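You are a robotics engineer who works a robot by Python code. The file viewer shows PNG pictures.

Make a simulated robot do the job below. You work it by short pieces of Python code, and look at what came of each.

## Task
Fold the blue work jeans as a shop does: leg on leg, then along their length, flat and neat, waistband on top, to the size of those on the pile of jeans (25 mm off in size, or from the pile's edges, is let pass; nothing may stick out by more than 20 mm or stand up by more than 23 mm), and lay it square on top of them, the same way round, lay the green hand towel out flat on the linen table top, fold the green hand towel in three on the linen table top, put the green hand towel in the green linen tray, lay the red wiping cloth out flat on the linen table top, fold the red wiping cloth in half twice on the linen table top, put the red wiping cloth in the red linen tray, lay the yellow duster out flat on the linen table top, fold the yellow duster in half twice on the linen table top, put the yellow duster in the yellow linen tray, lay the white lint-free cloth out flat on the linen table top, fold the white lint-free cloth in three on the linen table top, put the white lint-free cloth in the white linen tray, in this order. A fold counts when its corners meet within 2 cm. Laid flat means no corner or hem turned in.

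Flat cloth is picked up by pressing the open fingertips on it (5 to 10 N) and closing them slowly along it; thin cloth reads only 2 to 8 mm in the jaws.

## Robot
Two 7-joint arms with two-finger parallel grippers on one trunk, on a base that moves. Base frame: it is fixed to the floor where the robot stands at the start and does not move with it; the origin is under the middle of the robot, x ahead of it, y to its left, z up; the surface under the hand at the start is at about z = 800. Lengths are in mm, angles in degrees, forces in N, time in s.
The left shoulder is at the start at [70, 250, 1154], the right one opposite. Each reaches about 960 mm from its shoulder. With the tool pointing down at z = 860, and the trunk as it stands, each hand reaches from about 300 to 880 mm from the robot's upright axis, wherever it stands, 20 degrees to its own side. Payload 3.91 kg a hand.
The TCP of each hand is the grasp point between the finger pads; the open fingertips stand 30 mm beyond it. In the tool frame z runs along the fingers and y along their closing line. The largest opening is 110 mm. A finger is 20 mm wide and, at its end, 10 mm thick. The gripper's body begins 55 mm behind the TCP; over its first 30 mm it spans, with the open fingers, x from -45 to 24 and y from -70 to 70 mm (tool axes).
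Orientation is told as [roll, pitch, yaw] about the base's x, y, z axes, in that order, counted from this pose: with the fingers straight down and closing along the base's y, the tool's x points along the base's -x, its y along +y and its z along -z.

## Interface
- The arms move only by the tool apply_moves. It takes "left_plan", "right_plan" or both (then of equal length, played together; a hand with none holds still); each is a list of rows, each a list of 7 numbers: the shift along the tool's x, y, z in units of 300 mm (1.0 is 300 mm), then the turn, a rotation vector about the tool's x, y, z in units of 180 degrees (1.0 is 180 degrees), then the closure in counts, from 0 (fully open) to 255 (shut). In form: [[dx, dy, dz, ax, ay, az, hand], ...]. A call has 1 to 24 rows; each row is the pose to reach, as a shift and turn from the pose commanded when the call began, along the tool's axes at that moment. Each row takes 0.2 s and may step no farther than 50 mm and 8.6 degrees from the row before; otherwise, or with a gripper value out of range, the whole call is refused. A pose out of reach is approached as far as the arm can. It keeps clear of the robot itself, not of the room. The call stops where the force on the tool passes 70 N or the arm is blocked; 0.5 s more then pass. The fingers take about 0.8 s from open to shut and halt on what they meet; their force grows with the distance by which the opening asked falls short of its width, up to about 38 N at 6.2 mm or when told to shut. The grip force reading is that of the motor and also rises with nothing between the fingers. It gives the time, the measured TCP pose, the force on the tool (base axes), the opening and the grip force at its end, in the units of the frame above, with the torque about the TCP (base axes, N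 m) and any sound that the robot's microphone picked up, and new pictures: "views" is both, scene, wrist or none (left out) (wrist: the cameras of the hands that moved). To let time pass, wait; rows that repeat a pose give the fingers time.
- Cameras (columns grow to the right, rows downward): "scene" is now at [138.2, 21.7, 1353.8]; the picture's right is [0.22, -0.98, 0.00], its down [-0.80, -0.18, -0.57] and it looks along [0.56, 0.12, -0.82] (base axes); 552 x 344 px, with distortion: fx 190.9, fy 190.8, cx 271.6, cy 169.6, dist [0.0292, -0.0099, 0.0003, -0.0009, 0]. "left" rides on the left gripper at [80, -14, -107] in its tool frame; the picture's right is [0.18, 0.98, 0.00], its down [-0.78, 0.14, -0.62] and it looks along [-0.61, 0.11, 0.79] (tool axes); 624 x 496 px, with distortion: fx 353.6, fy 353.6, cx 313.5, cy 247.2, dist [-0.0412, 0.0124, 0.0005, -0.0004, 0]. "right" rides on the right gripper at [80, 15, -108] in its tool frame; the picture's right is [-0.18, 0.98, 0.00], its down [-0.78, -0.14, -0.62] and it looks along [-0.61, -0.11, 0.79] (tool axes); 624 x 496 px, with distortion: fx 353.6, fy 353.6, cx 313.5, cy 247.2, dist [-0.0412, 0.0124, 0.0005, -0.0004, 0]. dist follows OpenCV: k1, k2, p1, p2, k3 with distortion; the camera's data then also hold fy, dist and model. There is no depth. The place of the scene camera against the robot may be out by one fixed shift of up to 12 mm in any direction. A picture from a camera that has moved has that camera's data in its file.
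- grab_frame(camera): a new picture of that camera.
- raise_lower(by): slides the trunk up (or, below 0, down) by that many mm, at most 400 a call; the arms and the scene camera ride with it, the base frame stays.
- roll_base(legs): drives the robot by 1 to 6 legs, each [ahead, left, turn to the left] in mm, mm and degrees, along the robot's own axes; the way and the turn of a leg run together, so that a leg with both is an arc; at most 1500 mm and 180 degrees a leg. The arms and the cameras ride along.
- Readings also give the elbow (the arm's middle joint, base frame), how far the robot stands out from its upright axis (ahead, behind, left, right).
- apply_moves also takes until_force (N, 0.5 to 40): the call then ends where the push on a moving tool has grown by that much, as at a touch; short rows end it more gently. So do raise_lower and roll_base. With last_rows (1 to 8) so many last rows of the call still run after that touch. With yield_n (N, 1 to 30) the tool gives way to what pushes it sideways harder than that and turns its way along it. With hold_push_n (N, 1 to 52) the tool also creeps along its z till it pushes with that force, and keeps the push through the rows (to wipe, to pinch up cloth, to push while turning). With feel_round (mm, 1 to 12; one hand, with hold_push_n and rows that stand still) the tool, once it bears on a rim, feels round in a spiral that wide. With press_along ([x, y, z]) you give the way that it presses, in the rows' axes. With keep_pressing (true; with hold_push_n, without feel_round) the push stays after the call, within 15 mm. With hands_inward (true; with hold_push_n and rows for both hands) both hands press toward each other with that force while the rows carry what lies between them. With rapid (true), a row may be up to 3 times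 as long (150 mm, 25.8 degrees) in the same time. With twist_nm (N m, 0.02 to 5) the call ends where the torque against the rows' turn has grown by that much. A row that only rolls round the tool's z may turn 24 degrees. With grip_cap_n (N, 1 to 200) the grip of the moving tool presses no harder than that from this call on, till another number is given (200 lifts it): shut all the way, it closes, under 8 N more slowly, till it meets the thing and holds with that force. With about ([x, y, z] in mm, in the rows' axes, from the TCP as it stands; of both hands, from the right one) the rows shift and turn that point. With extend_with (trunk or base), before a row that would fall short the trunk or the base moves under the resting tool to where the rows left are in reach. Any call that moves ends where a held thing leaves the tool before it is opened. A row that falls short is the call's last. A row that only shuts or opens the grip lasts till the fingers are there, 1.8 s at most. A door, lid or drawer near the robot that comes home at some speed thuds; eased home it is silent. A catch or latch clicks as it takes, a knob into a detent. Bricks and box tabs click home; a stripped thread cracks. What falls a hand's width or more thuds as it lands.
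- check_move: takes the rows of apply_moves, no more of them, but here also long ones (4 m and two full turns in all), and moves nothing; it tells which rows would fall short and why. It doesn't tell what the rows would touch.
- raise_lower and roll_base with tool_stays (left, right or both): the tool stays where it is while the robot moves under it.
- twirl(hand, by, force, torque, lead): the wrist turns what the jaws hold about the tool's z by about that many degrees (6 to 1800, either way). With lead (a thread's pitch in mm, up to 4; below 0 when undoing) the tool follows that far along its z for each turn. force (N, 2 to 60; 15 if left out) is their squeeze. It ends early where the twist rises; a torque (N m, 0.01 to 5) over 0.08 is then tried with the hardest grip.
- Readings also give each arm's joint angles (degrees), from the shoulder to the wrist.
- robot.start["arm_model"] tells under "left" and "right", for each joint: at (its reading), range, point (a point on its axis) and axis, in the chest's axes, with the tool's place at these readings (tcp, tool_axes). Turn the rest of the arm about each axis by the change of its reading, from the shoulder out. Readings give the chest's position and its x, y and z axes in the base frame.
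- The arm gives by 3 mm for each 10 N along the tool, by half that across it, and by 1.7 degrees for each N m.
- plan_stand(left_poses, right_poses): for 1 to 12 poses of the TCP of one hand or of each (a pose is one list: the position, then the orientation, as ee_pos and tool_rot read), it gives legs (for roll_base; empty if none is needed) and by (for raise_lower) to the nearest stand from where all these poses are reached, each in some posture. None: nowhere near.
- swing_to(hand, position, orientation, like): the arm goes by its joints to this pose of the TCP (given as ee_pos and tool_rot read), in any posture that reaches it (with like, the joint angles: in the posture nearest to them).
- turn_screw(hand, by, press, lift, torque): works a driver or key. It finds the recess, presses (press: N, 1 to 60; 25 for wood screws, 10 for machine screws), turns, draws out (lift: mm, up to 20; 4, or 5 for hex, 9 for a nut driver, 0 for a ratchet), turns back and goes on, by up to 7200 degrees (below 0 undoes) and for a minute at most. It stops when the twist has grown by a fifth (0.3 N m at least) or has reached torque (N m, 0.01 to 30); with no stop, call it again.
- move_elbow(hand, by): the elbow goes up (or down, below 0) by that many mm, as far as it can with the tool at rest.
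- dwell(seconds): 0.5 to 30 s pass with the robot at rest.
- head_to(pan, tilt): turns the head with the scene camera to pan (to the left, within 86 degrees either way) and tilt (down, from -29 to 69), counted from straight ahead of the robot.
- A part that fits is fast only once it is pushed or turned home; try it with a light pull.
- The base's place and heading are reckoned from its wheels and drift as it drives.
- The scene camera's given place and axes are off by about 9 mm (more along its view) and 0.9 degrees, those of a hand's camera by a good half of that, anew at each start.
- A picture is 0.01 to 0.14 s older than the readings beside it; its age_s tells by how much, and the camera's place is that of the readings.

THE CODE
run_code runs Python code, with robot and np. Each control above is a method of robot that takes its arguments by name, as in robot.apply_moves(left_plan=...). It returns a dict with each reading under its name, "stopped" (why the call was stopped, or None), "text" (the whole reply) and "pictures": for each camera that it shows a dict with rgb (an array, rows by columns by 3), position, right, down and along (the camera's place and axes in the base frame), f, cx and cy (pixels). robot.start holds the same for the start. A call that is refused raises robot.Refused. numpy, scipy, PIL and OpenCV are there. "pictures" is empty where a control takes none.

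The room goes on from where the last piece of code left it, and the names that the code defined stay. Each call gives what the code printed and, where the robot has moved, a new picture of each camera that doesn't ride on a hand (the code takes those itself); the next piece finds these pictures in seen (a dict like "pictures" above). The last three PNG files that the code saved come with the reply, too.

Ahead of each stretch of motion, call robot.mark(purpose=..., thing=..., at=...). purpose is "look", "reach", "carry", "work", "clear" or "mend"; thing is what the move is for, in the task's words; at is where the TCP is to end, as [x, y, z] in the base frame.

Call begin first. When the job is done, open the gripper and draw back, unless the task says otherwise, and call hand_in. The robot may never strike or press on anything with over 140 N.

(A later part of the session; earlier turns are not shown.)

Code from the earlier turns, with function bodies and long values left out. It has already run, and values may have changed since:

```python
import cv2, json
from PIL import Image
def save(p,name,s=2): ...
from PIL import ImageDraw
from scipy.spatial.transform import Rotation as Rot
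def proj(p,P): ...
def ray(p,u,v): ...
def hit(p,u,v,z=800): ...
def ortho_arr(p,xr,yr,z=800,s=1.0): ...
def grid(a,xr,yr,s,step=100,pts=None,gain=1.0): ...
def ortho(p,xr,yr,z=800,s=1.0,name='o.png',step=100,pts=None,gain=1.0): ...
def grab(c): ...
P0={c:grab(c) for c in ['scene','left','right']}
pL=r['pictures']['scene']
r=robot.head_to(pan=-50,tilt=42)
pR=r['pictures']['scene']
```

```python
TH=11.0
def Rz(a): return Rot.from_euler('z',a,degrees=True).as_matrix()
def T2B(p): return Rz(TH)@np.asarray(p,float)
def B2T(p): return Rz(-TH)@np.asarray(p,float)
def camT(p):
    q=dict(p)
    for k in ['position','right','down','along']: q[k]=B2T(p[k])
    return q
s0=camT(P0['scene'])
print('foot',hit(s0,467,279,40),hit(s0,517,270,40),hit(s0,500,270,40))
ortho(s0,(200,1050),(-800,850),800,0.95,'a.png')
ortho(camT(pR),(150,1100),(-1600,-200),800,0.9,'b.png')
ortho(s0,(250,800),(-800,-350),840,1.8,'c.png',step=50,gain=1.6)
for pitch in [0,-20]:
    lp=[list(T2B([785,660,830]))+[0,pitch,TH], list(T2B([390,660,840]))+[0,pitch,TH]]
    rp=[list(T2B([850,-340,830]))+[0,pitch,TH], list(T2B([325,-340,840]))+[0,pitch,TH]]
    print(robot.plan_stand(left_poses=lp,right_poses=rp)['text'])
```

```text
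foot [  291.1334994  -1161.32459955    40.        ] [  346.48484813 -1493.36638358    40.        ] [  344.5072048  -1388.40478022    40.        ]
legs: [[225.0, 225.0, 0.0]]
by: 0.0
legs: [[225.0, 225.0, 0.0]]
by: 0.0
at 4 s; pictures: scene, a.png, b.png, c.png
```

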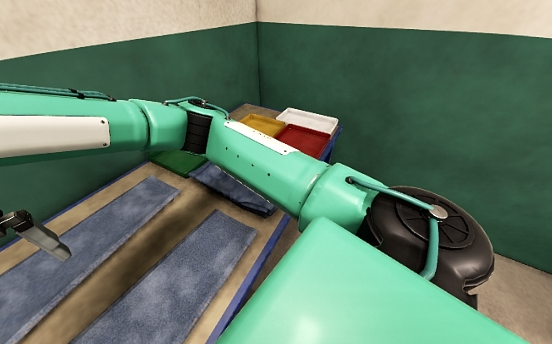

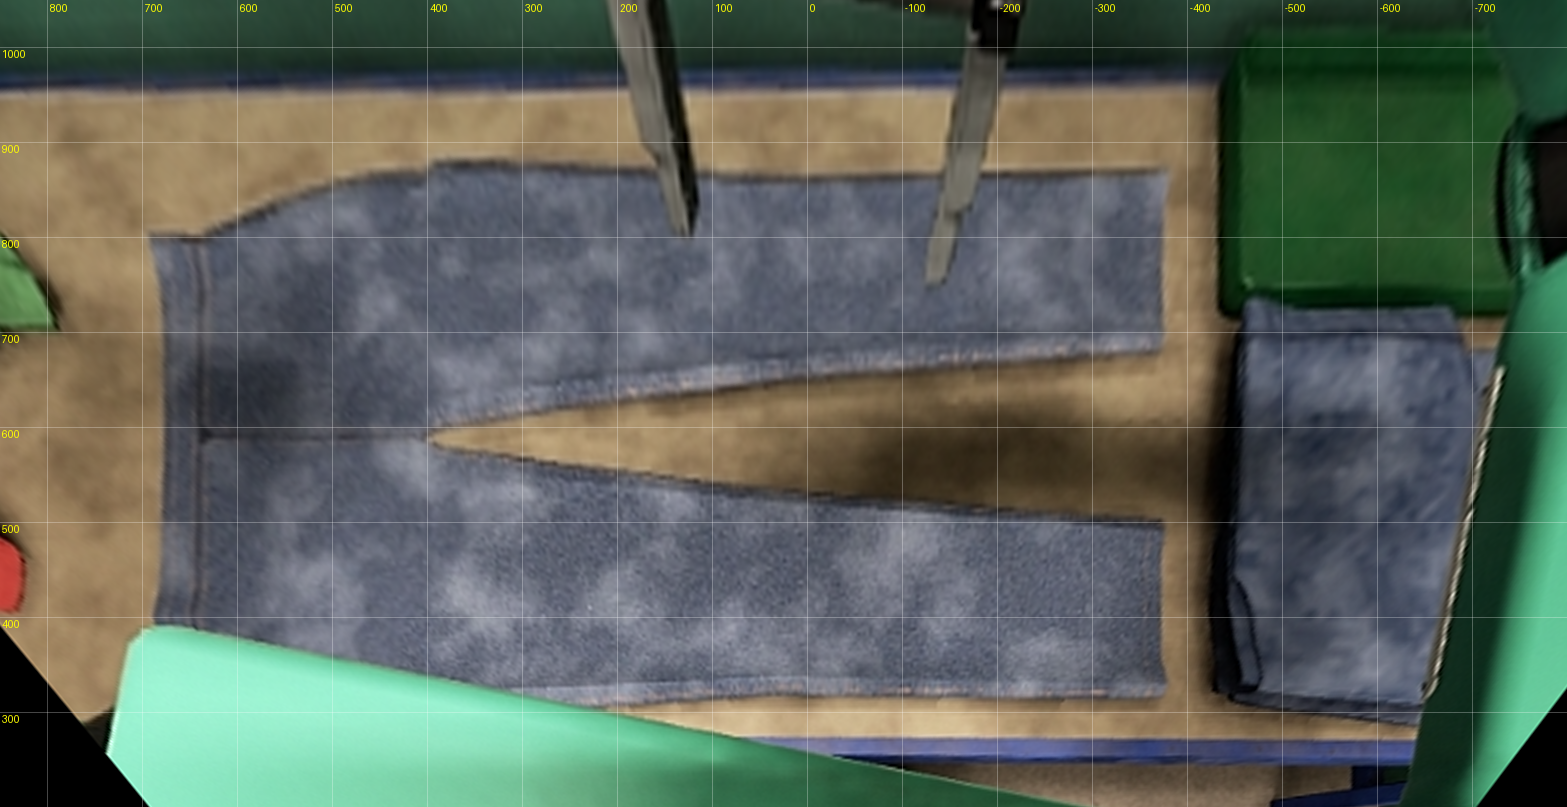

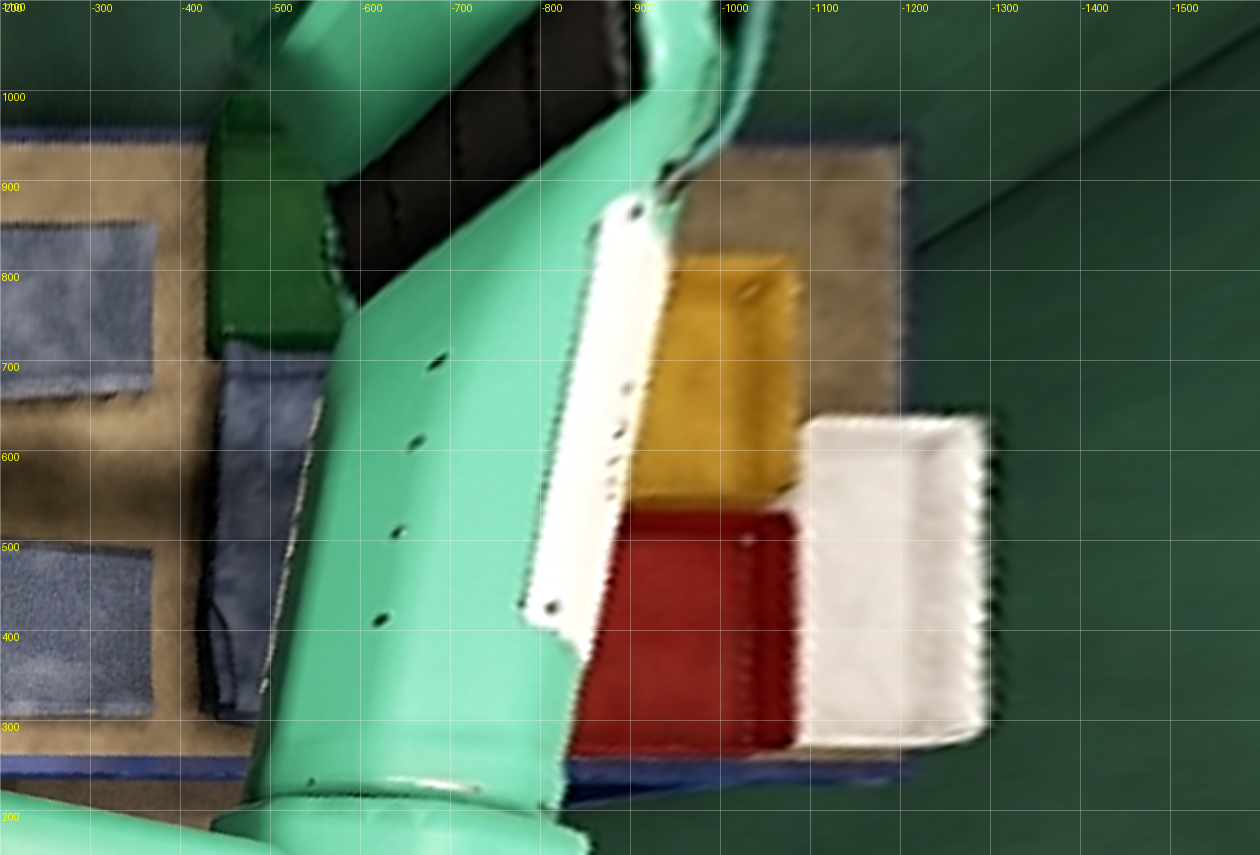

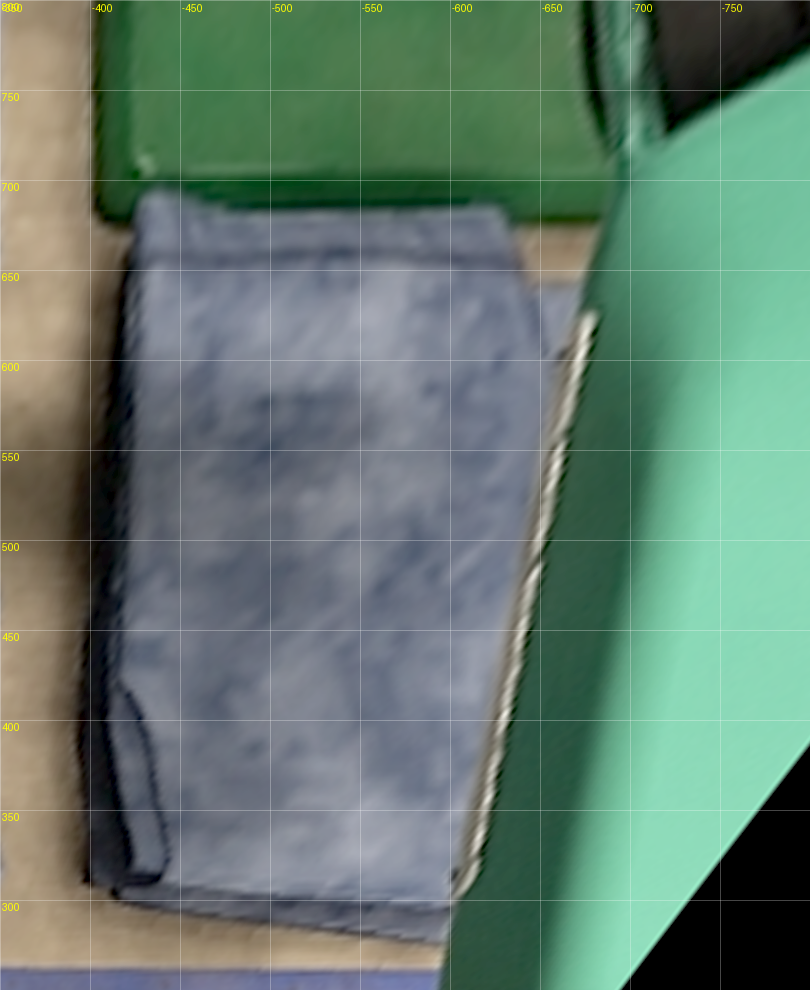

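```python
R0=np.diag([-1.,1,-1])
def ori(yaw=0,pitch=0,roll=0): return Rot.from_euler('xyz',[roll,pitch,yaw],degrees=True).as_matrix()@R0
S={'r':robot.start,'grip':{'left':0,'right':0}}
def upd(r):
    S['r']=r; return r
def tcp(h):
    r=S['r']; e=r[h+'_tool_rot']
    return B2T(r[h+'_ee_pos']), Rz(-TH)@ori(e[2],e[1],e[0])
def tip(h):
    p,R=tcp(h); return p+30*R[:,2]
def eul(R): return Rot.from_matrix(R@R0).as_euler('xyz',degrees=True)[::-1]
def baseT():
    r=S['r']; b=r['robot x, y, heading']; c=B2T(r['chest position']); ax=B2T(r['chest axes'][0])
    return B2T([b[0],b[1],0])[:2], b[2]-TH, c, np.degrees(np.arctan2(ax[1],ax[0]))
def st(j=False):
    r=S['r']
    for h in ['left','right']:
        print(h[0].upper(),'tip',np.round(tip(h),1),'ypr',np.round(eul(tcp(h)[1]),1),'F',np.round(B2T(r[h+'_force']),1),'w',r[h+'_gripper_width'],'gf',r[h+'_grip_force'], np.round(r[h+'_joint angles']).astype(int) if j else '')
    if r.get('stopped'): print('STOPPED',r['stopped'])
    extra=[l for l in r['text'].split('\n') if not l.startswith(('left_','right_','clock','trunk travel','robot x','stands out','chest ','head pan'))]
    if extra: print(extra)
def G(w): return float(np.clip(255*(1-w/110.),0,255))
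def mark(purpose,thing,atT): robot.mark(purpose=purpose,thing=thing,at=[float(v) for v in T2B(atT)])
def drive(X,Y,hd=0.0,**kw):
    b,h0,c,h=baseT()
    d=np.array([X-b[0],Y-b[1],0.]); w=hd-h
    v=Rz(-(h+w/2))@d
    r=upd(robot.roll_base(legs=[[float(v[0]),float(v[1]),float(w)]],**kw)); return r
mark('reach','blue work jeans',[785,665,830])
t0=3.8
r=drive(70,70,0)
print(r['clock'],baseT(),r['stands out']); st(True)
r=upd(robot.head_to(pan=0,tilt=60)); p=r['pictures']['scene']; print(B2T(p['position']))
p1={c:grab(c) for c in ['scene','left','right']}
ortho(camT(p),(200,1050),(-800,850),800,0.95,'a.png')
```

```text
5.6 (array([70.84367247, 71.49597241]), 0.1999999999999993, array([  73.74211756,   72.25690346, 1154.8       ]), np.float64(0.168356275287965)) [536.0, 290.0, 715.0, 322.0]
L tip [ 466.3  670.8 1074. ] ypr [ 0.1  0.1 -0.1] F [ 0.1 -0.2  0.4] w 110.0 gf 0.1 [ -38   85   64  106   93 -116   13]
R tip [ 484.1  156.1 1102.4] ypr [ 0.2  0.  -0.1] F [-0.3  0.3 -0.2] w 110.2 gf 0.1 [  90    2  -64  104   97 -115  103]
[ 203.00979822   74.83890584 1346.9       ]
at 7 s; pictures: scene, a.png
```

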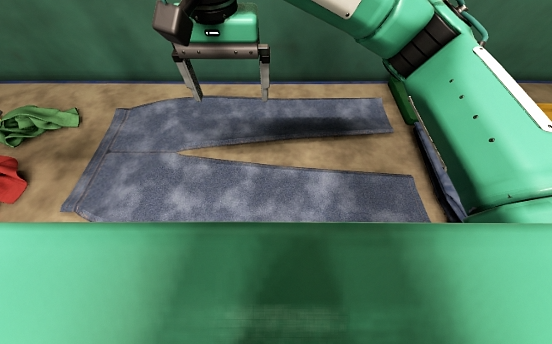

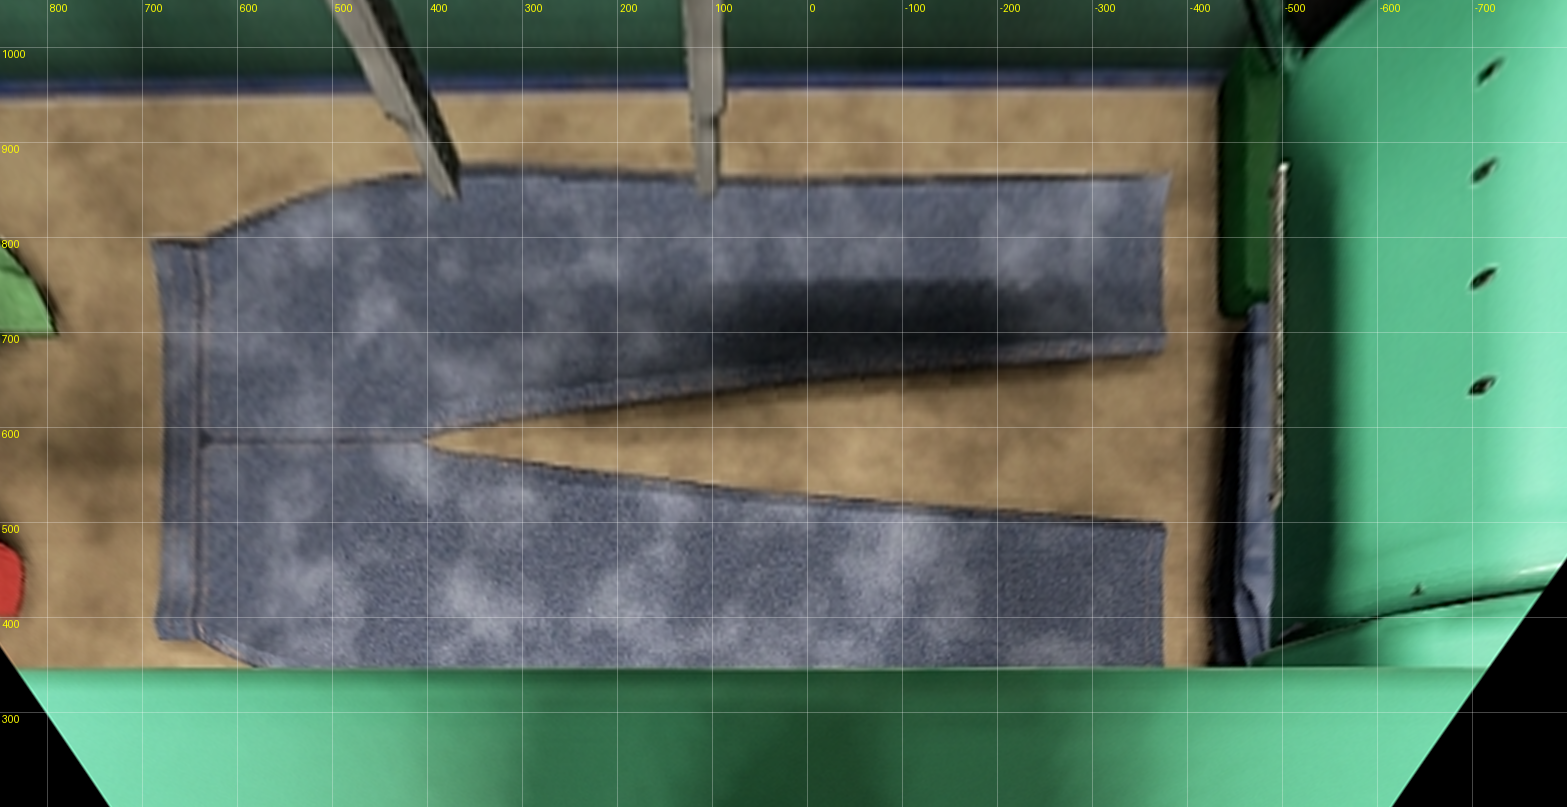

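```python
from scipy.spatial.transform import Slerp
from scipy.interpolate import PchipInterpolator
for q in [P0['scene'],pL,pR]: print(q['position'],q['along'])
def cmd(h):
    p,R=tcp(h); F=B2T(S['r'][h+'_force'])
    fz=F@R[:,2]
    if abs(fz)>3: p=p-0.3*fz*R[:,2]
    return p,R
def W(p,R=None,w=None):
    "waypoint: fingertip position in table frame, orientation, opening in mm"
    return (np.array(p,float),R,w)
def dense(h,wps,n=40,smooth=True):
    p,R=cmd(h); P=[p+30*R[:,2]]; Rs=[R]; Gs=[S['grip'][h]]
    for (q,r,w) in wps:
        P.append(q); Rs.append(Rs[-1] if r is None else r); Gs.append(Gs[-1] if w is None else G(w))
    return np.array(P),Rs,np.array(Gs)
def plan(left=None,right=None,v=45,wv=7.5,smooth=True,ease=True):
    H={h:dense(h,w) for h,w in [('left',left),('right',right)] if w}
    K=len(next(iter(H.values()))[0])
    seg=np.zeros(K-1)
    for h,(P,Rs,Gs) in H.items():
        assert len(P)==K
        for i in range(K-1):
            a=np.degrees(Rot.from_matrix(Rs[i].T@Rs[i+1]).magnitude())
            seg[i]=max(seg[i],np.linalg.norm(P[i+1]-P[i])/v,a/wv,abs(Gs[i+1]-Gs[i])/70,1e-3)
    t=np.r_[0,np.cumsum(seg)]
    td=np.linspace(0,t[-1],600); D={}
    cost=np.zeros(599)
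    for h,(P,Rs,Gs) in H.items():
        Pd=PchipInterpolator(t,P)(td) if (smooth and K>2) else np.stack([np.interp(td,t,P[:,k]) for k in range(3)],1)
        Rd=Slerp(t,Rot.from_matrix(np.array(Rs)))(np.clip(td,0,t[-1])); Gd=np.interp(td,t,Gs)
        Td=Pd-30*Rd.as_matrix()[:,:,2]; D[h]=(Td,Rd,Gd)
        cost=np.maximum.reduce([cost,np.linalg.norm(np.diff(Td,axis=0),axis=1)/v,np.degrees((Rd[:-1].inv()*Rd[1:]).magnitude())/wv,abs(np.diff(Gd))/70])
    c=np.r_[0,np.cumsum(cost+1e-9)]
    n=max(1,int(np.ceil(c[-1]-1e-3)))
    if ease and n>=3:
        steps=np.r_[0.5,np.ones(n-1),0.5]; s=np.cumsum(steps)/steps.sum()*c[-1]
    else: s=np.arange(1,n+1)/n*c[-1]
    idx=np.clip(np.round(np.interp(s,c,np.arange(600))).astype(int),0,599)
    return {h:[(Td[i],Rd[int(i)].as_matrix(),Gd[i]) for i in idx] for h,(Td,Rd,Gd) in D.items()}
def rows(h,poses,ref=None):
    p,R=ref if ref is not None else cmd(h)
    return [[float(x) for x in np.r_[R.T@(q-p)/300,Rot.from_matrix(R.T@r).as_rotvec()/np.pi,round(g)]] for q,r,g in poses]
def run(PL,**kw):
    n=len(next(iter(PL.values()))); k=int(np.ceil(n/24)); b=np.linspace(0,n,k+1).round().astype(int)
    ref={h:None for h in PL}
    for i in range(k):
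        a={h+'_plan':rows(h,PL[h][b[i]:b[i+1]],ref[h]) for h in PL}
        r=upd(robot.apply_moves(**a,**kw))
        for h in PL:
            S['grip'][h]=PL[h][b[i+1]-1][2]
            if np.linalg.norm(tcp(h)[0]-PL[h][b[i+1]-1][0])>12 and not r['stopped'] and 'hold_push_n' not in kw:
                print('SHORT',h,tcp(h)[0]-PL[h][b[i+1]-1][0]); 
                if i<k-1: return r
        if r['stopped']: print('STOP',r['stopped']); break
    return r
def go(left=None,right=None,v=45,wv=7.5,smooth=True,ease=True,**kw):
    return run(plan(left,right,v,wv,smooth,ease),**kw)
def chk(left=None,right=None,full=False):
    PL=plan(left,right,45,7.5); n=len(next(iter(PL.values())))
    idx=np.unique(np.linspace(0,n-1,min(n,24)).round().astype(int))
    r=robot.check_move(**{h+'_plan':rows(h,[PL[h][i] for i in idx]) for h in PL})
    print(n,'rows;',r['text'])
V=ori(0)
chk(left=[W([780,665,900],V,50),W([785,665,800])],right=[W([840,-345,900],V,50),W([850,-345,800])])
```

```text
[ 138.2   21.7 1353.8] [ 0.5554  0.1211 -0.8227]
[ 105.3   91.6 1375.4] [ 0.3702  0.6418 -0.6716]
[ 119.9  -74.8 1375.8] [ 0.4772 -0.5697 -0.6691]
19 rows; left hand would fall short: row 16, 17, 18, 19 (row 16: joint 1, 2 at its end (1 is at the shoulder); short by 4.0 mm and 0.0 degrees; another posture of the arm reaches the last pose; with extend_with the robot looks for a place from which the rows are in reach)
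at 7 s; pictures: scene
```

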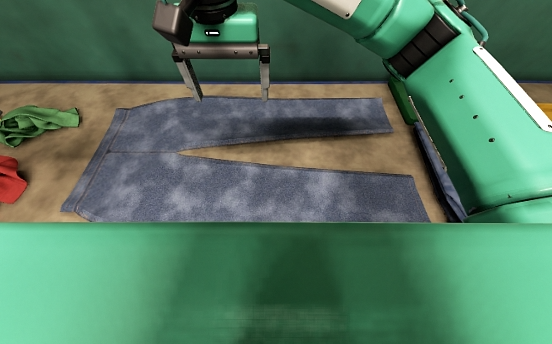

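```python
from scipy.optimize import least_squares
AM=robot.start['arm_model']
def fk_chest(h,q):
    m=AM[h]; Rm=np.eye(3); t=np.zeros(3); pts=[]
    for i in range(7):
        a=np.array(m['axis'][i]); a=a/np.linalg.norm(a); p=np.array(m['point'][i])
        pts.append(Rm@p+t)
        Ri=Rot.from_rotvec(a*np.radians(q[i]-m['at'][i])).as_matrix()
        t=t+Rm@(p-Ri@p); Rm=Rm@Ri
    return Rm@np.array(m['tcp'])+t, Rm@np.array(m['tool_axes']).T, np.array(pts)
def chestT():
    r=S['r']; return B2T(r['chest position']), Rz(-TH)@np.array(r['chest axes']).T
def fk(h,q,ch=None):
    c,A=ch or chestT(); p,R,pts=fk_chest(h,q); return c+A@p, A@R, c+pts@A.T
def ik(h,tipp,R,q0,ch=None,wq=0.02):
    lo,hi=np.array(AM[h]['range']).T; tp=np.array(tipp)-30*R[:,2]; q0=np.clip(q0,lo+1,hi-1)
    def f(q):
        p,r,_=fk(h,q,ch); return np.r_[p-tp,np.degrees(Rot.from_matrix(r@R.T).as_rotvec())*3,wq*(q-q0)]
    s=least_squares(f,q0,bounds=(lo,hi)); return s.x,np.linalg.norm(s.fun[:6])
def family(h,tipp,R,n=30,ch=None):
    lo,hi=np.array(AM[h]['range']).T; out=[]; rs=np.random.RandomState(0)
    for i in range(n):
        q,e=ik(h,tipp,R,lo+(hi-lo)*rs.rand(7),ch)
        if e<2: out.append(q)
    out.sort(key=lambda q:q[0])
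    for q in out: print(np.round(q).astype(int),'elbow',np.round(fk(h,q,ch)[2][3]))
print(fk('left',S['r']['left_joint angles'])[0],tcp('left')[0])
family('left',[780,665,900],V)
print()
family('left',[390,665,820],V)
print()
family('right',[850,-345,800],V,15)
```

```text
[ 463.25554086  669.89069043 1107.0928933 ] [ 466.20668907  672.09178917 1103.3       ]
[  63   33   -7   45   22 -109  -20] elbow [ 447.  538. 1018.]
[  64   22   19   45   -9 -110  -32] elbow [ 476.  482. 1011.]
[  64   37  -20   45   35 -106  -15] elbow [ 436.  561. 1031.]
[  64   38  -20   45   36 -106  -15] elbow [ 435.  562. 1032.]
[ 65  20  26  44 164 110 146] elbow [ 484.  469. 1014.]
[  67   42  -34   44   49 -103  -11] elbow [ 426.  581. 1050.]
[ 68  16  38  44 149 107 140] elbow [ 498.  443. 1027.]
[  68   15   40   44  -33 -107  -40] elbow [ 500.  441. 1028.]
[  70   44  -44   45   57 -100   -9] elbow [ 421.  592. 1065.]
[  70   13   46   44  -40 -105  -43] elbow [ 506.  429. 1038.]
[ 72  12  50  44 135 104 136] elbow [ 511.  422. 1045.]
[ 83   7  80  45 -77 -92 -51] elbow [ 530.  391. 1109.]
[ 88   7  92  44  91  87 129] elbow [ 533.  389. 1138.]
[  92    7  102   45 -100  -83  -51] elbow [ 533.  392. 1164.]
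[  98   47 -117   44  109  -79   -6] elbow [ 420.  606. 1184.]
[102  12 129  44  51  72 134] elbow [ 521.  420. 1222.]
[ 102   45 -130   44  -61   75  172] elbow [ 425.  598. 1204.]
[103  12 131  45  48  71 135] elbow [ 519.  424. 1226.]
[105  15 139  44  38  69 138] elbow [ 512.  439. 1240.]
[105  15 140  44  38  68 138] elbow [ 512.  440. 1241.]

[ -60   67   51  116 -105   86 -172] elbow [  22.  697. 1074.]
[ -60   67   51  116 -105   86 -172] elbow [  22.  697. 1073.]
[ -60   67   51  116 -105   86 -172] elbow [  22.  697. 1073.]
[-55  66  48 116  74 -88   7] elbow [  21.  692. 1057.]
[-52  64  47 116  73 -90   7] elbow [  20.  689. 1046.]
[-52  64  47 116  73 -90   7] elbow [  20.  689. 1044.]
[ -41  147  -43  116 -147  -15  -83] elbow [ 365.  552. 1392.]
[ -24   47   40  116   57 -112   -4] elbow [ 46. 624. 909.]
[-24 132 -40 116 128 -20  -8] elbow [ 254.  631. 1383.]
[ 34 108 -67 116  90 -56  12] elbow [  85.  709. 1246.]
[  35  108  -67  116  -90   56 -168] elbow [  84.  709. 1245.]
[  37  107  -68  116  -90   57 -168] elbow [  82.  709. 1242.]
[ 38 107 -69 116  90 -58  12] elbow [  80.  710. 1239.]
[ 40 107 -70 116  89 -58  12] elbow [  79.  710. 1236.]
[ 49  -2  77 116 126 115  78] elbow [442. 328. 894.]
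[  49   -2   77  116  -55 -115 -102] elbow [443. 328. 894.]
[  49   -2   77  116  -55 -115 -102] elbow [443. 328. 894.]
[  60  106  -86  116  -94   64 -168] elbow [  60.  712. 1201.]
[  70   -4   94  116  -70  -94 -113] elbow [ 515.  317. 1018.]
[ 89   0 108 116  99  74  62] elbow [ 539.  341. 1143.]
[109   9 122 116  87  51  61] elbow [ 512.  405. 1274.]
[ 115   13  126  116  -98  -43 -118] elbow [ 492.  432. 1309.]
[137  31 137 116  42  17  89] elbow [ 379.  541. 1389.]
[143  37 139 116  11  14 116] elbow [ 340.  572. 1395.]
[148  41 140 116 -21  14 145] elbow [ 305.  597. 1394.]
[170  58 138 116 108 -32   6] elbow [ 187.  669. 1350.]
[170  58 138 116 108 -32   6] elbow [ 187.  669. 1350.]
[ 170   58  138  117  -74   32 -172] elbow [ 187.  669. 1350.]

[ 62   7  22  38 164  98 161] elbow [ 499. -232.  985.]
[ 65  25 -38  38  45 -93   1] elbow [ 480. -335. 1012.]
[ 66   1  44  38 -39 -95 -26] elbow [ 511. -196. 1005.]
[ 76  -5  79  38 -74 -84 -32] elbow [ 529. -164. 1061.]
[ 83  -4 102  38 -96 -77 -33] elbow [ 537. -165. 1103.]
[ 93   2 139  38  46  65 153] elbow [ 540. -201. 1162.]
at 7 s; pictures: none, as the robot has not moved
```

```python
def swing(h,tipp,R,like,dry=False):
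    q,e=ik(h,tipp,R,np.array(like,float)); q0=np.array(S['r'][h+'_joint angles'])
    tr=np.array([fk(h,q0+(q-q0)*s)[0] for s in np.linspace(0,1,9)])
    if dry: print(np.round(q),e); print(np.round(tr)); return
    p=T2B(np.array(tipp)-30*R[:,2]); e=eul(Rz(TH)@R)[::-1]
    return upd(robot.swing_to(hand=h,position=[float(x) for x in p],orientation=[float(x) for x in e],like=[float(x) for x in q]))
swing('left',[690,665,980],V,[70,60,-60,70,70,-95,0],dry=True)
mark('reach','blue work jeans, far waist corner and far hem corner',[770,665,900])
swing('left',[690,665,980],V,[70,60,-60,70,70,-95,0]); st(True)
chk(left=[W([770,665,870],V,50),W([785,665,800])],right=[W([830,-345,870],V,50),W([850,-345,800])])
```

```text
[  74.   63.  -57.   71.   77. -105.    4.] 0.0013866004977509667
[[ 463.  670. 1107.]
 [ 470.  694. 1081.]
 [ 485.  708. 1050.]
 [ 508.  711. 1020.]
 [ 539.  706.  995.]
 [ 576.  694.  979.]
 [ 616.  680.  975.]
 [ 655.  669.  985.]
 [ 690.  665. 1010.]]
L tip [689.1 665.  979.6] ypr [ 0.2 -0.1 -0.1] F [ 0.3 -0.6  0.1] w 110.0 gf 0.1 [  74   64  -58   72   78 -104    5]
R tip [ 485.7  157.2 1101.2] ypr [ 0.2  0.1 -0.1] F [-0.6 -0.1  1. ] w 110.2 gf 0.0 [  90    2  -64  104   97 -115  104]
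19 rows; every row is in reach
at 13 s; pictures: scene
```

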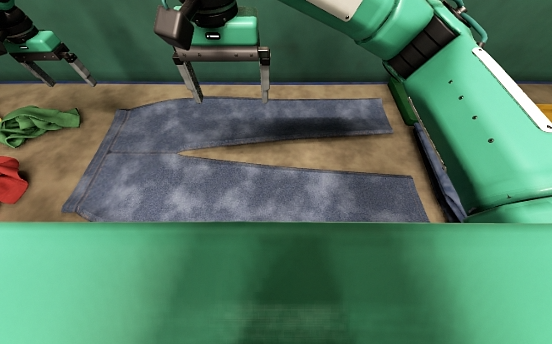

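```python
ALL=[]
def shots(cs=('scene','left','right')):
    d={}
    for c in cs:
        p=camT(grab(c)); p['cam']=c; p['hand']={h:tcp(h) for h in ['left','right']}; p['w']={h:S['r'][h+'_gripper_width'] for h in ['left','right']}; p['base']=baseT()
        d[c]=p; ALL.append(p)
    return d
p2=shots()
go(left=[W([765,665,870],V,60)],right=[W([825,-345,870],V,60)]); st(True)
p3=shots()
def pair(ims,name,axis=1):
    if axis==1:
        Wd=sum(i.width for i in ims); Hh=max(i.height for i in ims); o=Image.new('RGB',(Wd,Hh)); x=0
        for i in ims: o.paste(i,(x,0)); x+=i.width
    else:
        Wd=max(i.width for i in ims); Hh=sum(i.height for i in ims); o=Image.new('RGB',(Wd,Hh)); x=0
        for i in ims: o.paste(i,(0,x)); x+=i.height
    o.save(name)
def oim(p,xr,yr,z=800,s=1.0,step=50,pts=None,gain=1.0): return grid(ortho_arr(p,xr,yr,z,s),xr,yr,s,step,pts,gain)
def raw(p,s=1): 
    im=Image.fromarray(p['rgb']); return im if s==1 else im.resize((int(im.width*s),int(im.height*s)),Image.LANCZOS)
pair([raw(p3['left']),raw(p3['right'])],'a.png')
pair([oim(p3['left'],(680,960),(520,800),803,2.2),oim(p3['right'],(680,960),(-490,-210),803,2.2)],'b.png')
```

```text
L tip [764.9 664.5 869.8] ypr [-0.3  0.2  0.3] F [-0.4  0.1  0.3] w 59.8 gf 0.1 [ 72  51 -62  51  73 -93  -4]
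R tip [ 823.2 -346.4  871.3] ypr [-0.3  0.1  0. ] F [ 0.5 -0.6 -0.8] w 59.6 gf 0.1 [ 84  40 -87  55  86 -86  15]
["left joints allow a turn about the tool's z of: [160.0, -180.0]", "right joints allow a turn about the tool's z of: [150.0, -180.0]"]
at 18 s; pictures: scene, a.png, b.png
```

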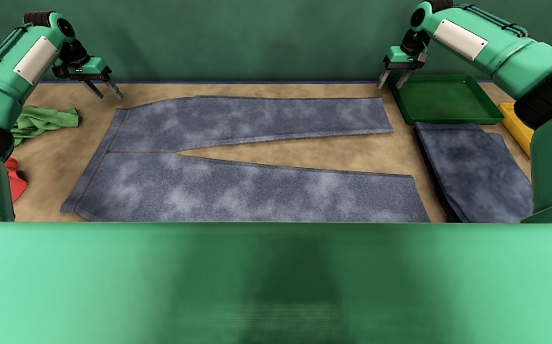

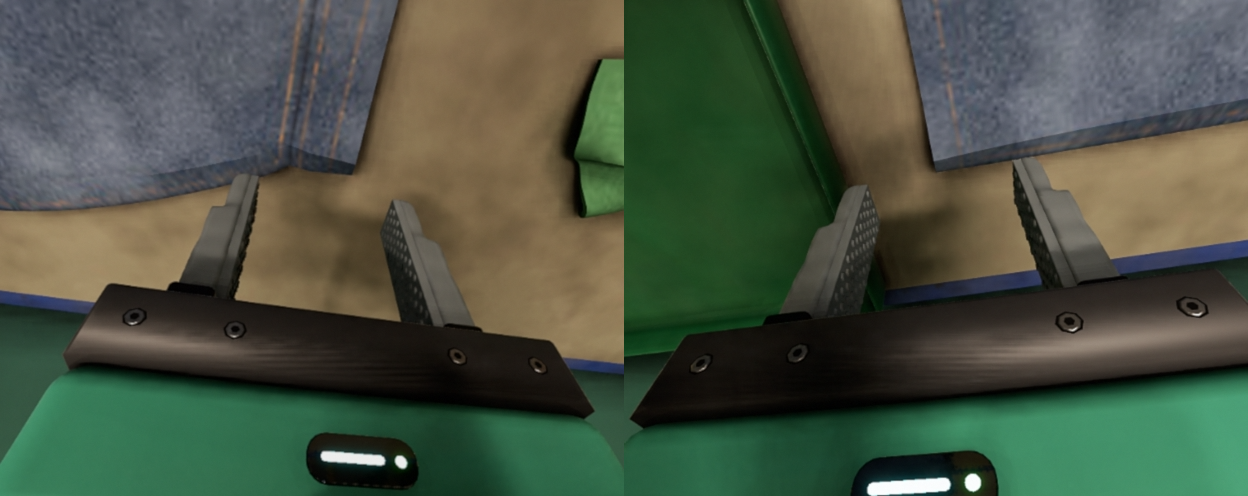

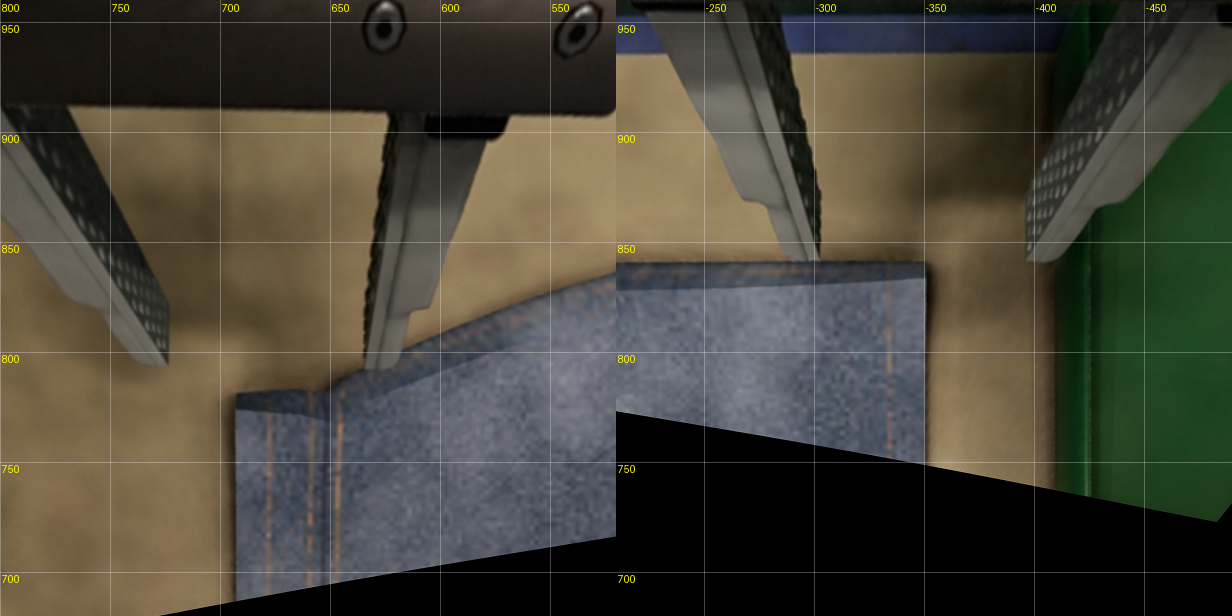

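```python
def crop(p,u,v,r=40,s=6,pts=()):
    u=int(round(u)); v=int(round(v))
    im=Image.fromarray(p['rgb']).crop((u-r,v-r,u+r,v+r)).resize((2*r*s,2*r*s),Image.BICUBIC); d=ImageDraw.Draw(im)
    for a,b in pts:
        x=(a-(u-r)+.5)*s; y=(b-(v-r)+.5)*s; d.ellipse([x-3,y-3,x+3,y+3],outline=(255,0,255))
    d.text((2,2),f'{u-r},{v-r} x{s}',fill=(255,255,0))
    return im
def fpts(p,h):
    t,R=p['hand'][h]; w=p['w'][h]
    return [[t+R@np.array([x,s*(w/2+o),30]) for x in (10,-10) for o in (0,10)] for s in (-1,1)]
ims=[]
for h in ['left','right']:
    for F in fpts(p3[h],h):
        u,v=proj(p3[h],np.array(F)); ims.append(crop(p3[h],u.mean(),v.mean(),32,6,list(zip(u,v))))
pair(ims,'a.png')
ims=[]
for pp in [p2['scene'],p3['scene']]:
  for h in ['left','right']:
    F=np.array(fpts(pp,h)).reshape(-1,3); u,v=proj(pp,F); rr=45 if (pp is p2['scene'] and h=='right') else 22
    ims.append(crop(pp,u.mean(),v.mean(),rr,6 if rr==45 else 8,list(zip(u,v))))
pair(ims,'b.png')
```

```text
at 18 s; pictures: a.png, b.png
```

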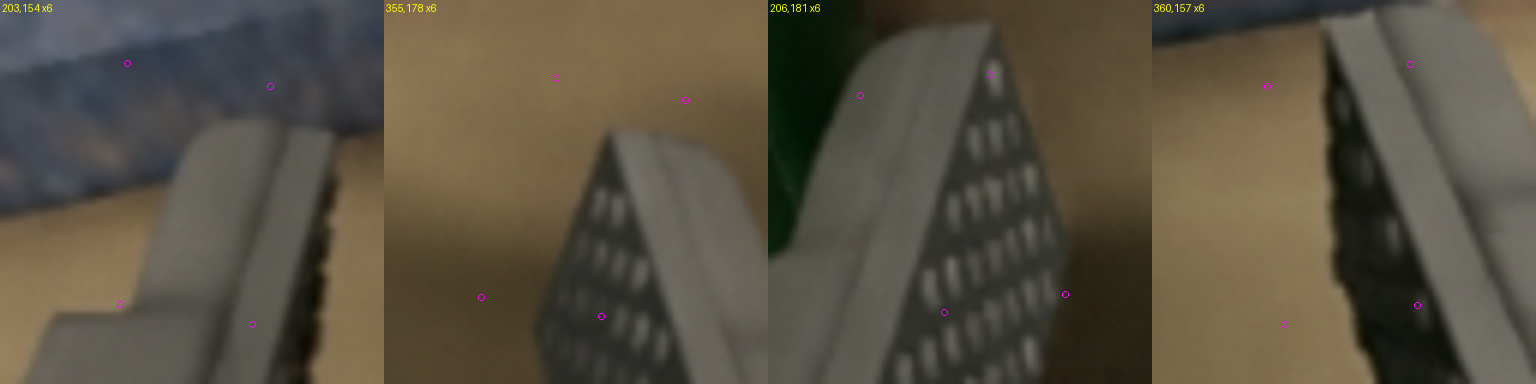

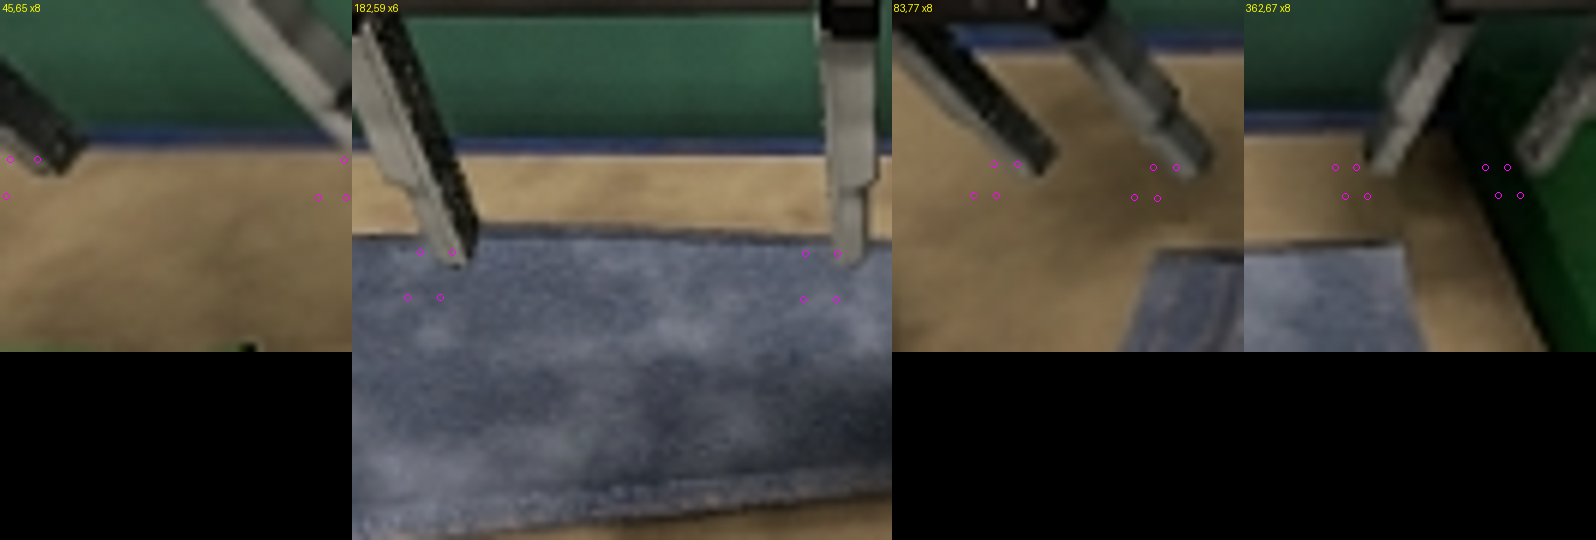

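```python
def gray_o(p,xr,yr,z,s,blur):
    a=ortho_arr(p,xr,yr,z,s).astype(np.float32); g=a.mean(2)
    m=((a[...,2]>a[...,0]+4)&(a[...,2]>a[...,1]+4)&(a[...,2]>45)&(a[...,2]<a[...,0]+50)).astype(np.uint8)
    m=cv2.morphologyEx(m,cv2.MORPH_CLOSE,np.ones((5,5),np.uint8))
    g=np.log(g+5); g=cv2.GaussianBlur(g,(0,0),blur*s)-cv2.GaussianBlur(g,(0,0),18*s)
    return g,m
def matches(a,b,z=806,xr=(280,900),yr=(-400,720),r=30,sr=36,stp=28,blur=3,th=0.8):
    ga,ma=gray_o(a,xr,yr,z,1,blur); gb,mb=gray_o(b,xr,yr,z,1,blur); out=[]
    gb=cv2.copyMakeBorder(gb,sr,sr,sr,sr,cv2.BORDER_CONSTANT)
    for i in range(r,ga.shape[0]-r-1,stp):
        for j in range(r,ga.shape[1]-r-1,stp):
            if ma[i-r:i+r+1,j-r:j+r+1].mean()<0.97 or mb[i-r:i+r+1,j-r:j+r+1].mean()<0.7: continue
            c=cv2.matchTemplate(gb[i-r:i+r+1+2*sr,j-r:j+r+1+2*sr],ga[i-r:i+r+1,j-r:j+r+1],cv2.TM_CCOEFF_NORMED)
            _,mx,_,l=cv2.minMaxLoc(c)
            if mx<th or min(l)==0 or max(l)==2*sr: continue
            A=np.array([xr[1]-i-.5,yr[1]-j-.5,z]); B=A-np.array([l[1]-sr,l[0]-sr,0])
            out.append((np.array(proj(a,A)),np.array(proj(b,B))))
    return out
def tag(p,c): q=camT(p); q['cam']=c; return q
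views={'s0':tag(P0['scene'],'scene'),'sL':tag(pL,'scene'),'sR':tag(pR,'scene'),'l0':tag(P0['left'],'left'),'r0':tag(P0['right'],'right'),
 'l1':tag(p1['left'],'left'),'r1':p2['right'],'l2':p2['left'],'l3':p3['left'],'r3':p3['right'],'s3':p3['scene']}
prs=[('l0','s0'),('r0','s0'),('l1','s3'),('r1','s3'),('l2','s3'),('l3','s3'),('r3','s3'),('s0','sL'),('s0','sR'),('s0','s3'),('l1','r1'),('l0','r0'),('l1','l2'),('l3','l2'),('l0','l1'),('r0','r1'),('l3','l1')]
M={}
for a,b in prs:
    M[a,b]=matches(views[a],views[b]); print(a,b,len(M[a,b]),end='; ')
def corr(p,x):
    q=dict(p); A=np.array([p['right'],p['down'],p['along']]).T
    q['position']=p['position']+A@x[:3]; A=A@Rot.from_rotvec(np.radians(x[3:6])).as_matrix()
    q['right'],q['down'],q['along']=A.T; return q
def undist(p,uv):
    K=np.array([[p['f'],0,p['cx']],[0,p['fy'],p['cy']],[0,0,1]])
    return cv2.undistortPointsIter(np.array(uv,float).reshape(-1,1,2),K,np.array(p['dist'],float),None,None,(cv2.TERM_CRITERIA_COUNT|cv2.TERM_CRITERIA_EPS,50,1e-9))[:,0]
def hits(p,n,z):
    d=n[:,:1]*p['right']+n[:,1:]*p['down']+p['along']; return p['position']+d*((z-p['position'][2])/d[:,2:])
MN={k:(undist(views[k[0]],[m[0] for m in v]),undist(views[k[1]],[m[1] for m in v])) for k,v in M.items() if len(v)>=3}
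FO=[(p3['left'],'left',(10,-29.9,30),(258.3,175.7)),(p3['left'],'left',(10,29.9,30),(392.2,199.3)),(p3['left'],'left',(-10,29.9,30),(379.7,233.3)),
(p3['right'],'right',(10,-29.8,30),(243.0,184.3)),(p3['right'],'right',(-10,-29.8,30),(255.3,220.5)),(p3['right'],'right',(10,29.8,30),(387.8,159.8)),
(p2['left'],'left',(10,-55,30),(201,167)),(p2['left'],'left',(10,55,30),(443.5,209)),(p2['left'],'left',(-10,55,30),(428,240)),
(p2['right'],'right',(10,-55,30),(187.5,194.5)),(p2['right'],'right',(-10,-55,30),(202.5,228.5)),(p2['right'],'right',(10,55,30),(452,150.5)),(p2['right'],'right',(-10,55,30),(449,191)),
(p2['scene'],'right',(10,59,30),(199,103)),(p2['scene'],'right',(10,-59,30),(264.5,102.7)),(p2['scene'],'left',(10,55,30),(51.75,86.5)),
(p3['scene'],'left',(10,30,30),(100.6,98.6)),(p3['scene'],'left',(10,-38,30),(120.1,99)),(p3['scene'],'right',(10,34,30),(379.1,88.4)),(p3['scene'],'right',(10,-34,30),(397.9,88.1))]
CI={'scene':0,'left':6,'right':12}
first={'s0','sL','sR','l0','r0'}
def res(x,v=False):
    out=[]
    for (a,b),(na,nb) in MN.items():
        Ps=[]
        for k,n in ((a,na),(b,nb)):
            p=views[k]; q=corr(p,x[CI[p['cam']]:][:6])
            if p['cam']=='scene': q['position']=q['position']+x[22:25]
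            P=hits(q,n,x[18])
            if k in first: P=P@Rz(x[21]).T+np.r_[x[19:21],0]
            Ps.append(P)
        e=(Ps[0]-Ps[1])[:,:2]; out.append(e.ravel()/2/np.sqrt(max(1,len(e)/12)))
        if v: print(a,b,np.round(np.median(e,0),1),np.round(np.median(abs(e)),1))
    for p,h,l,uv in FO:
        t,R=p['hand'][h]; q=corr(p,x[CI[p['cam']]:][:6])
        if p['cam']=='scene': q['position']=q['position']+x[22:25]
        e=np.array(proj(q,t+R@np.array(l)))-uv; out.append(e/(0.6 if p['cam']=='scene' else 1.5))
        if v: print(p['cam'],np.round(e,1),end=' ')
    out.append(x[:18]/np.array([6,6,9,.7,.7,.7]+[4,4,5,.5,.5,.5]*2)); out.append(x[19:22]/[3,3,.3]); out.append(x[22:25]/6)
    return np.concatenate(out)
x0=np.zeros(25); x0[18]=806
sol=least_squares(res,x0,loss='soft_l1'); print(); res(sol.x,True); print(); print(np.round(sol.x,2))
```

```text
l0 s0 81; r0 s0 75; l1 s3 34; r1 s3 60; l2 s3 13; l3 s3 1; r3 s3 0; s0 sL 245; s0 sR 82; s0 s3 340; l1 r1 2; l0 r0 2; l1 l2 2; l3 l2 0; l0 l1 32; r0 r1 17; l3 l1 0; 
l0 s0 [-0.  -0.6] 0.4
r0 s0 [-0.7  0.4] 0.7
l1 s3 [ 0.2 -0.2] 0.4
r1 s3 [ 0.9 -0.4] 0.8
l2 s3 [-0.3  1.4] 0.8
s0 sL [0.1 0.2] 0.4
s0 sR [ 0.1 -0.1] 0.4
s0 s3 [0.8 0.1] 0.5
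l0 l1 [ 0.5 -0.2] 0.8
r0 r1 [-1.9  0.8] 1.9
left [ 3.1 -0.9] left [ 0.1 -1.3] left [-0.6 -0.5] right [-0.1 -0.9] right [0.6 2.2] right [-0.7 -0. ] left [1.1 0.1] left [-0.9 -0.3] left [-1.6  2.1] right [-0.4 -2.1] right [1.5 1.4] right [-1.1 -2. ] right [-0.6  1.3] scene [ 0.3 -0.6] scene [-0.7 -0.2] scene [-0.1 -0.3] scene [-0.  0.] scene [-0.2 -0.1] scene [ 0.7 -0.4] scene [ 0.7 -0.2] 
[-7.2500e+00  4.9500e+00 -4.9000e+00  1.2000e-01 -5.4000e-01 -5.0000e-02
 -5.1000e+00 -3.2800e+00 -4.9100e+00 -3.8000e-01  9.0000e-02 -6.9000e-01
 -2.5900e+00  2.1700e+00  8.3700e+00 -1.9000e-01  2.9000e-01  1.0000e-01
  8.0437e+02  5.4000e-01 -1.6100e+00  2.3000e-01 -2.9900e+00 -1.6900e+00
 -7.7200e+00]
at 18 s; pictures: none, as the robot has not moved
```

```python
CAL=sol.x.copy()
def fix(p):
    if p.get('fixed'): return p
    q=corr(p,CAL[CI[p['cam']]:][:6])
    if p['cam']=='scene': q['position']=q['position']+CAL[22:25]
    q['fixed']=True; return q
def shots(cs=('scene','left','right')):
    d={}
    for c in cs:
        p=camT(grab(c)); p['cam']=c; p['hand']={h:tcp(h) for h in ['left','right']}; p['w']={h:S['r'][h+'_gripper_width'] for h in ['left','right']}; p['base']=baseT()
        ALL.append(p); d[c]=fix(p)
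    return d
ortho(fix(p3['scene']),(250,1000),(-800,850),803,0.95,'a.png')
pair([oim(fix(p3['left']),(680,900),(520,760),803,2.2),oim(fix(p3['right']),(720,940),(-450,-210),803,2.2)],'b.png')
pair([oim(fix(views['s0']),(250,450),(-420,750),803,1.3),oim(fix(views['r0']),(250,550),(-420,750),803,1.3)],'c.png',0)
```

```text
at 18 s; pictures: a.png, b.png, c.png
```

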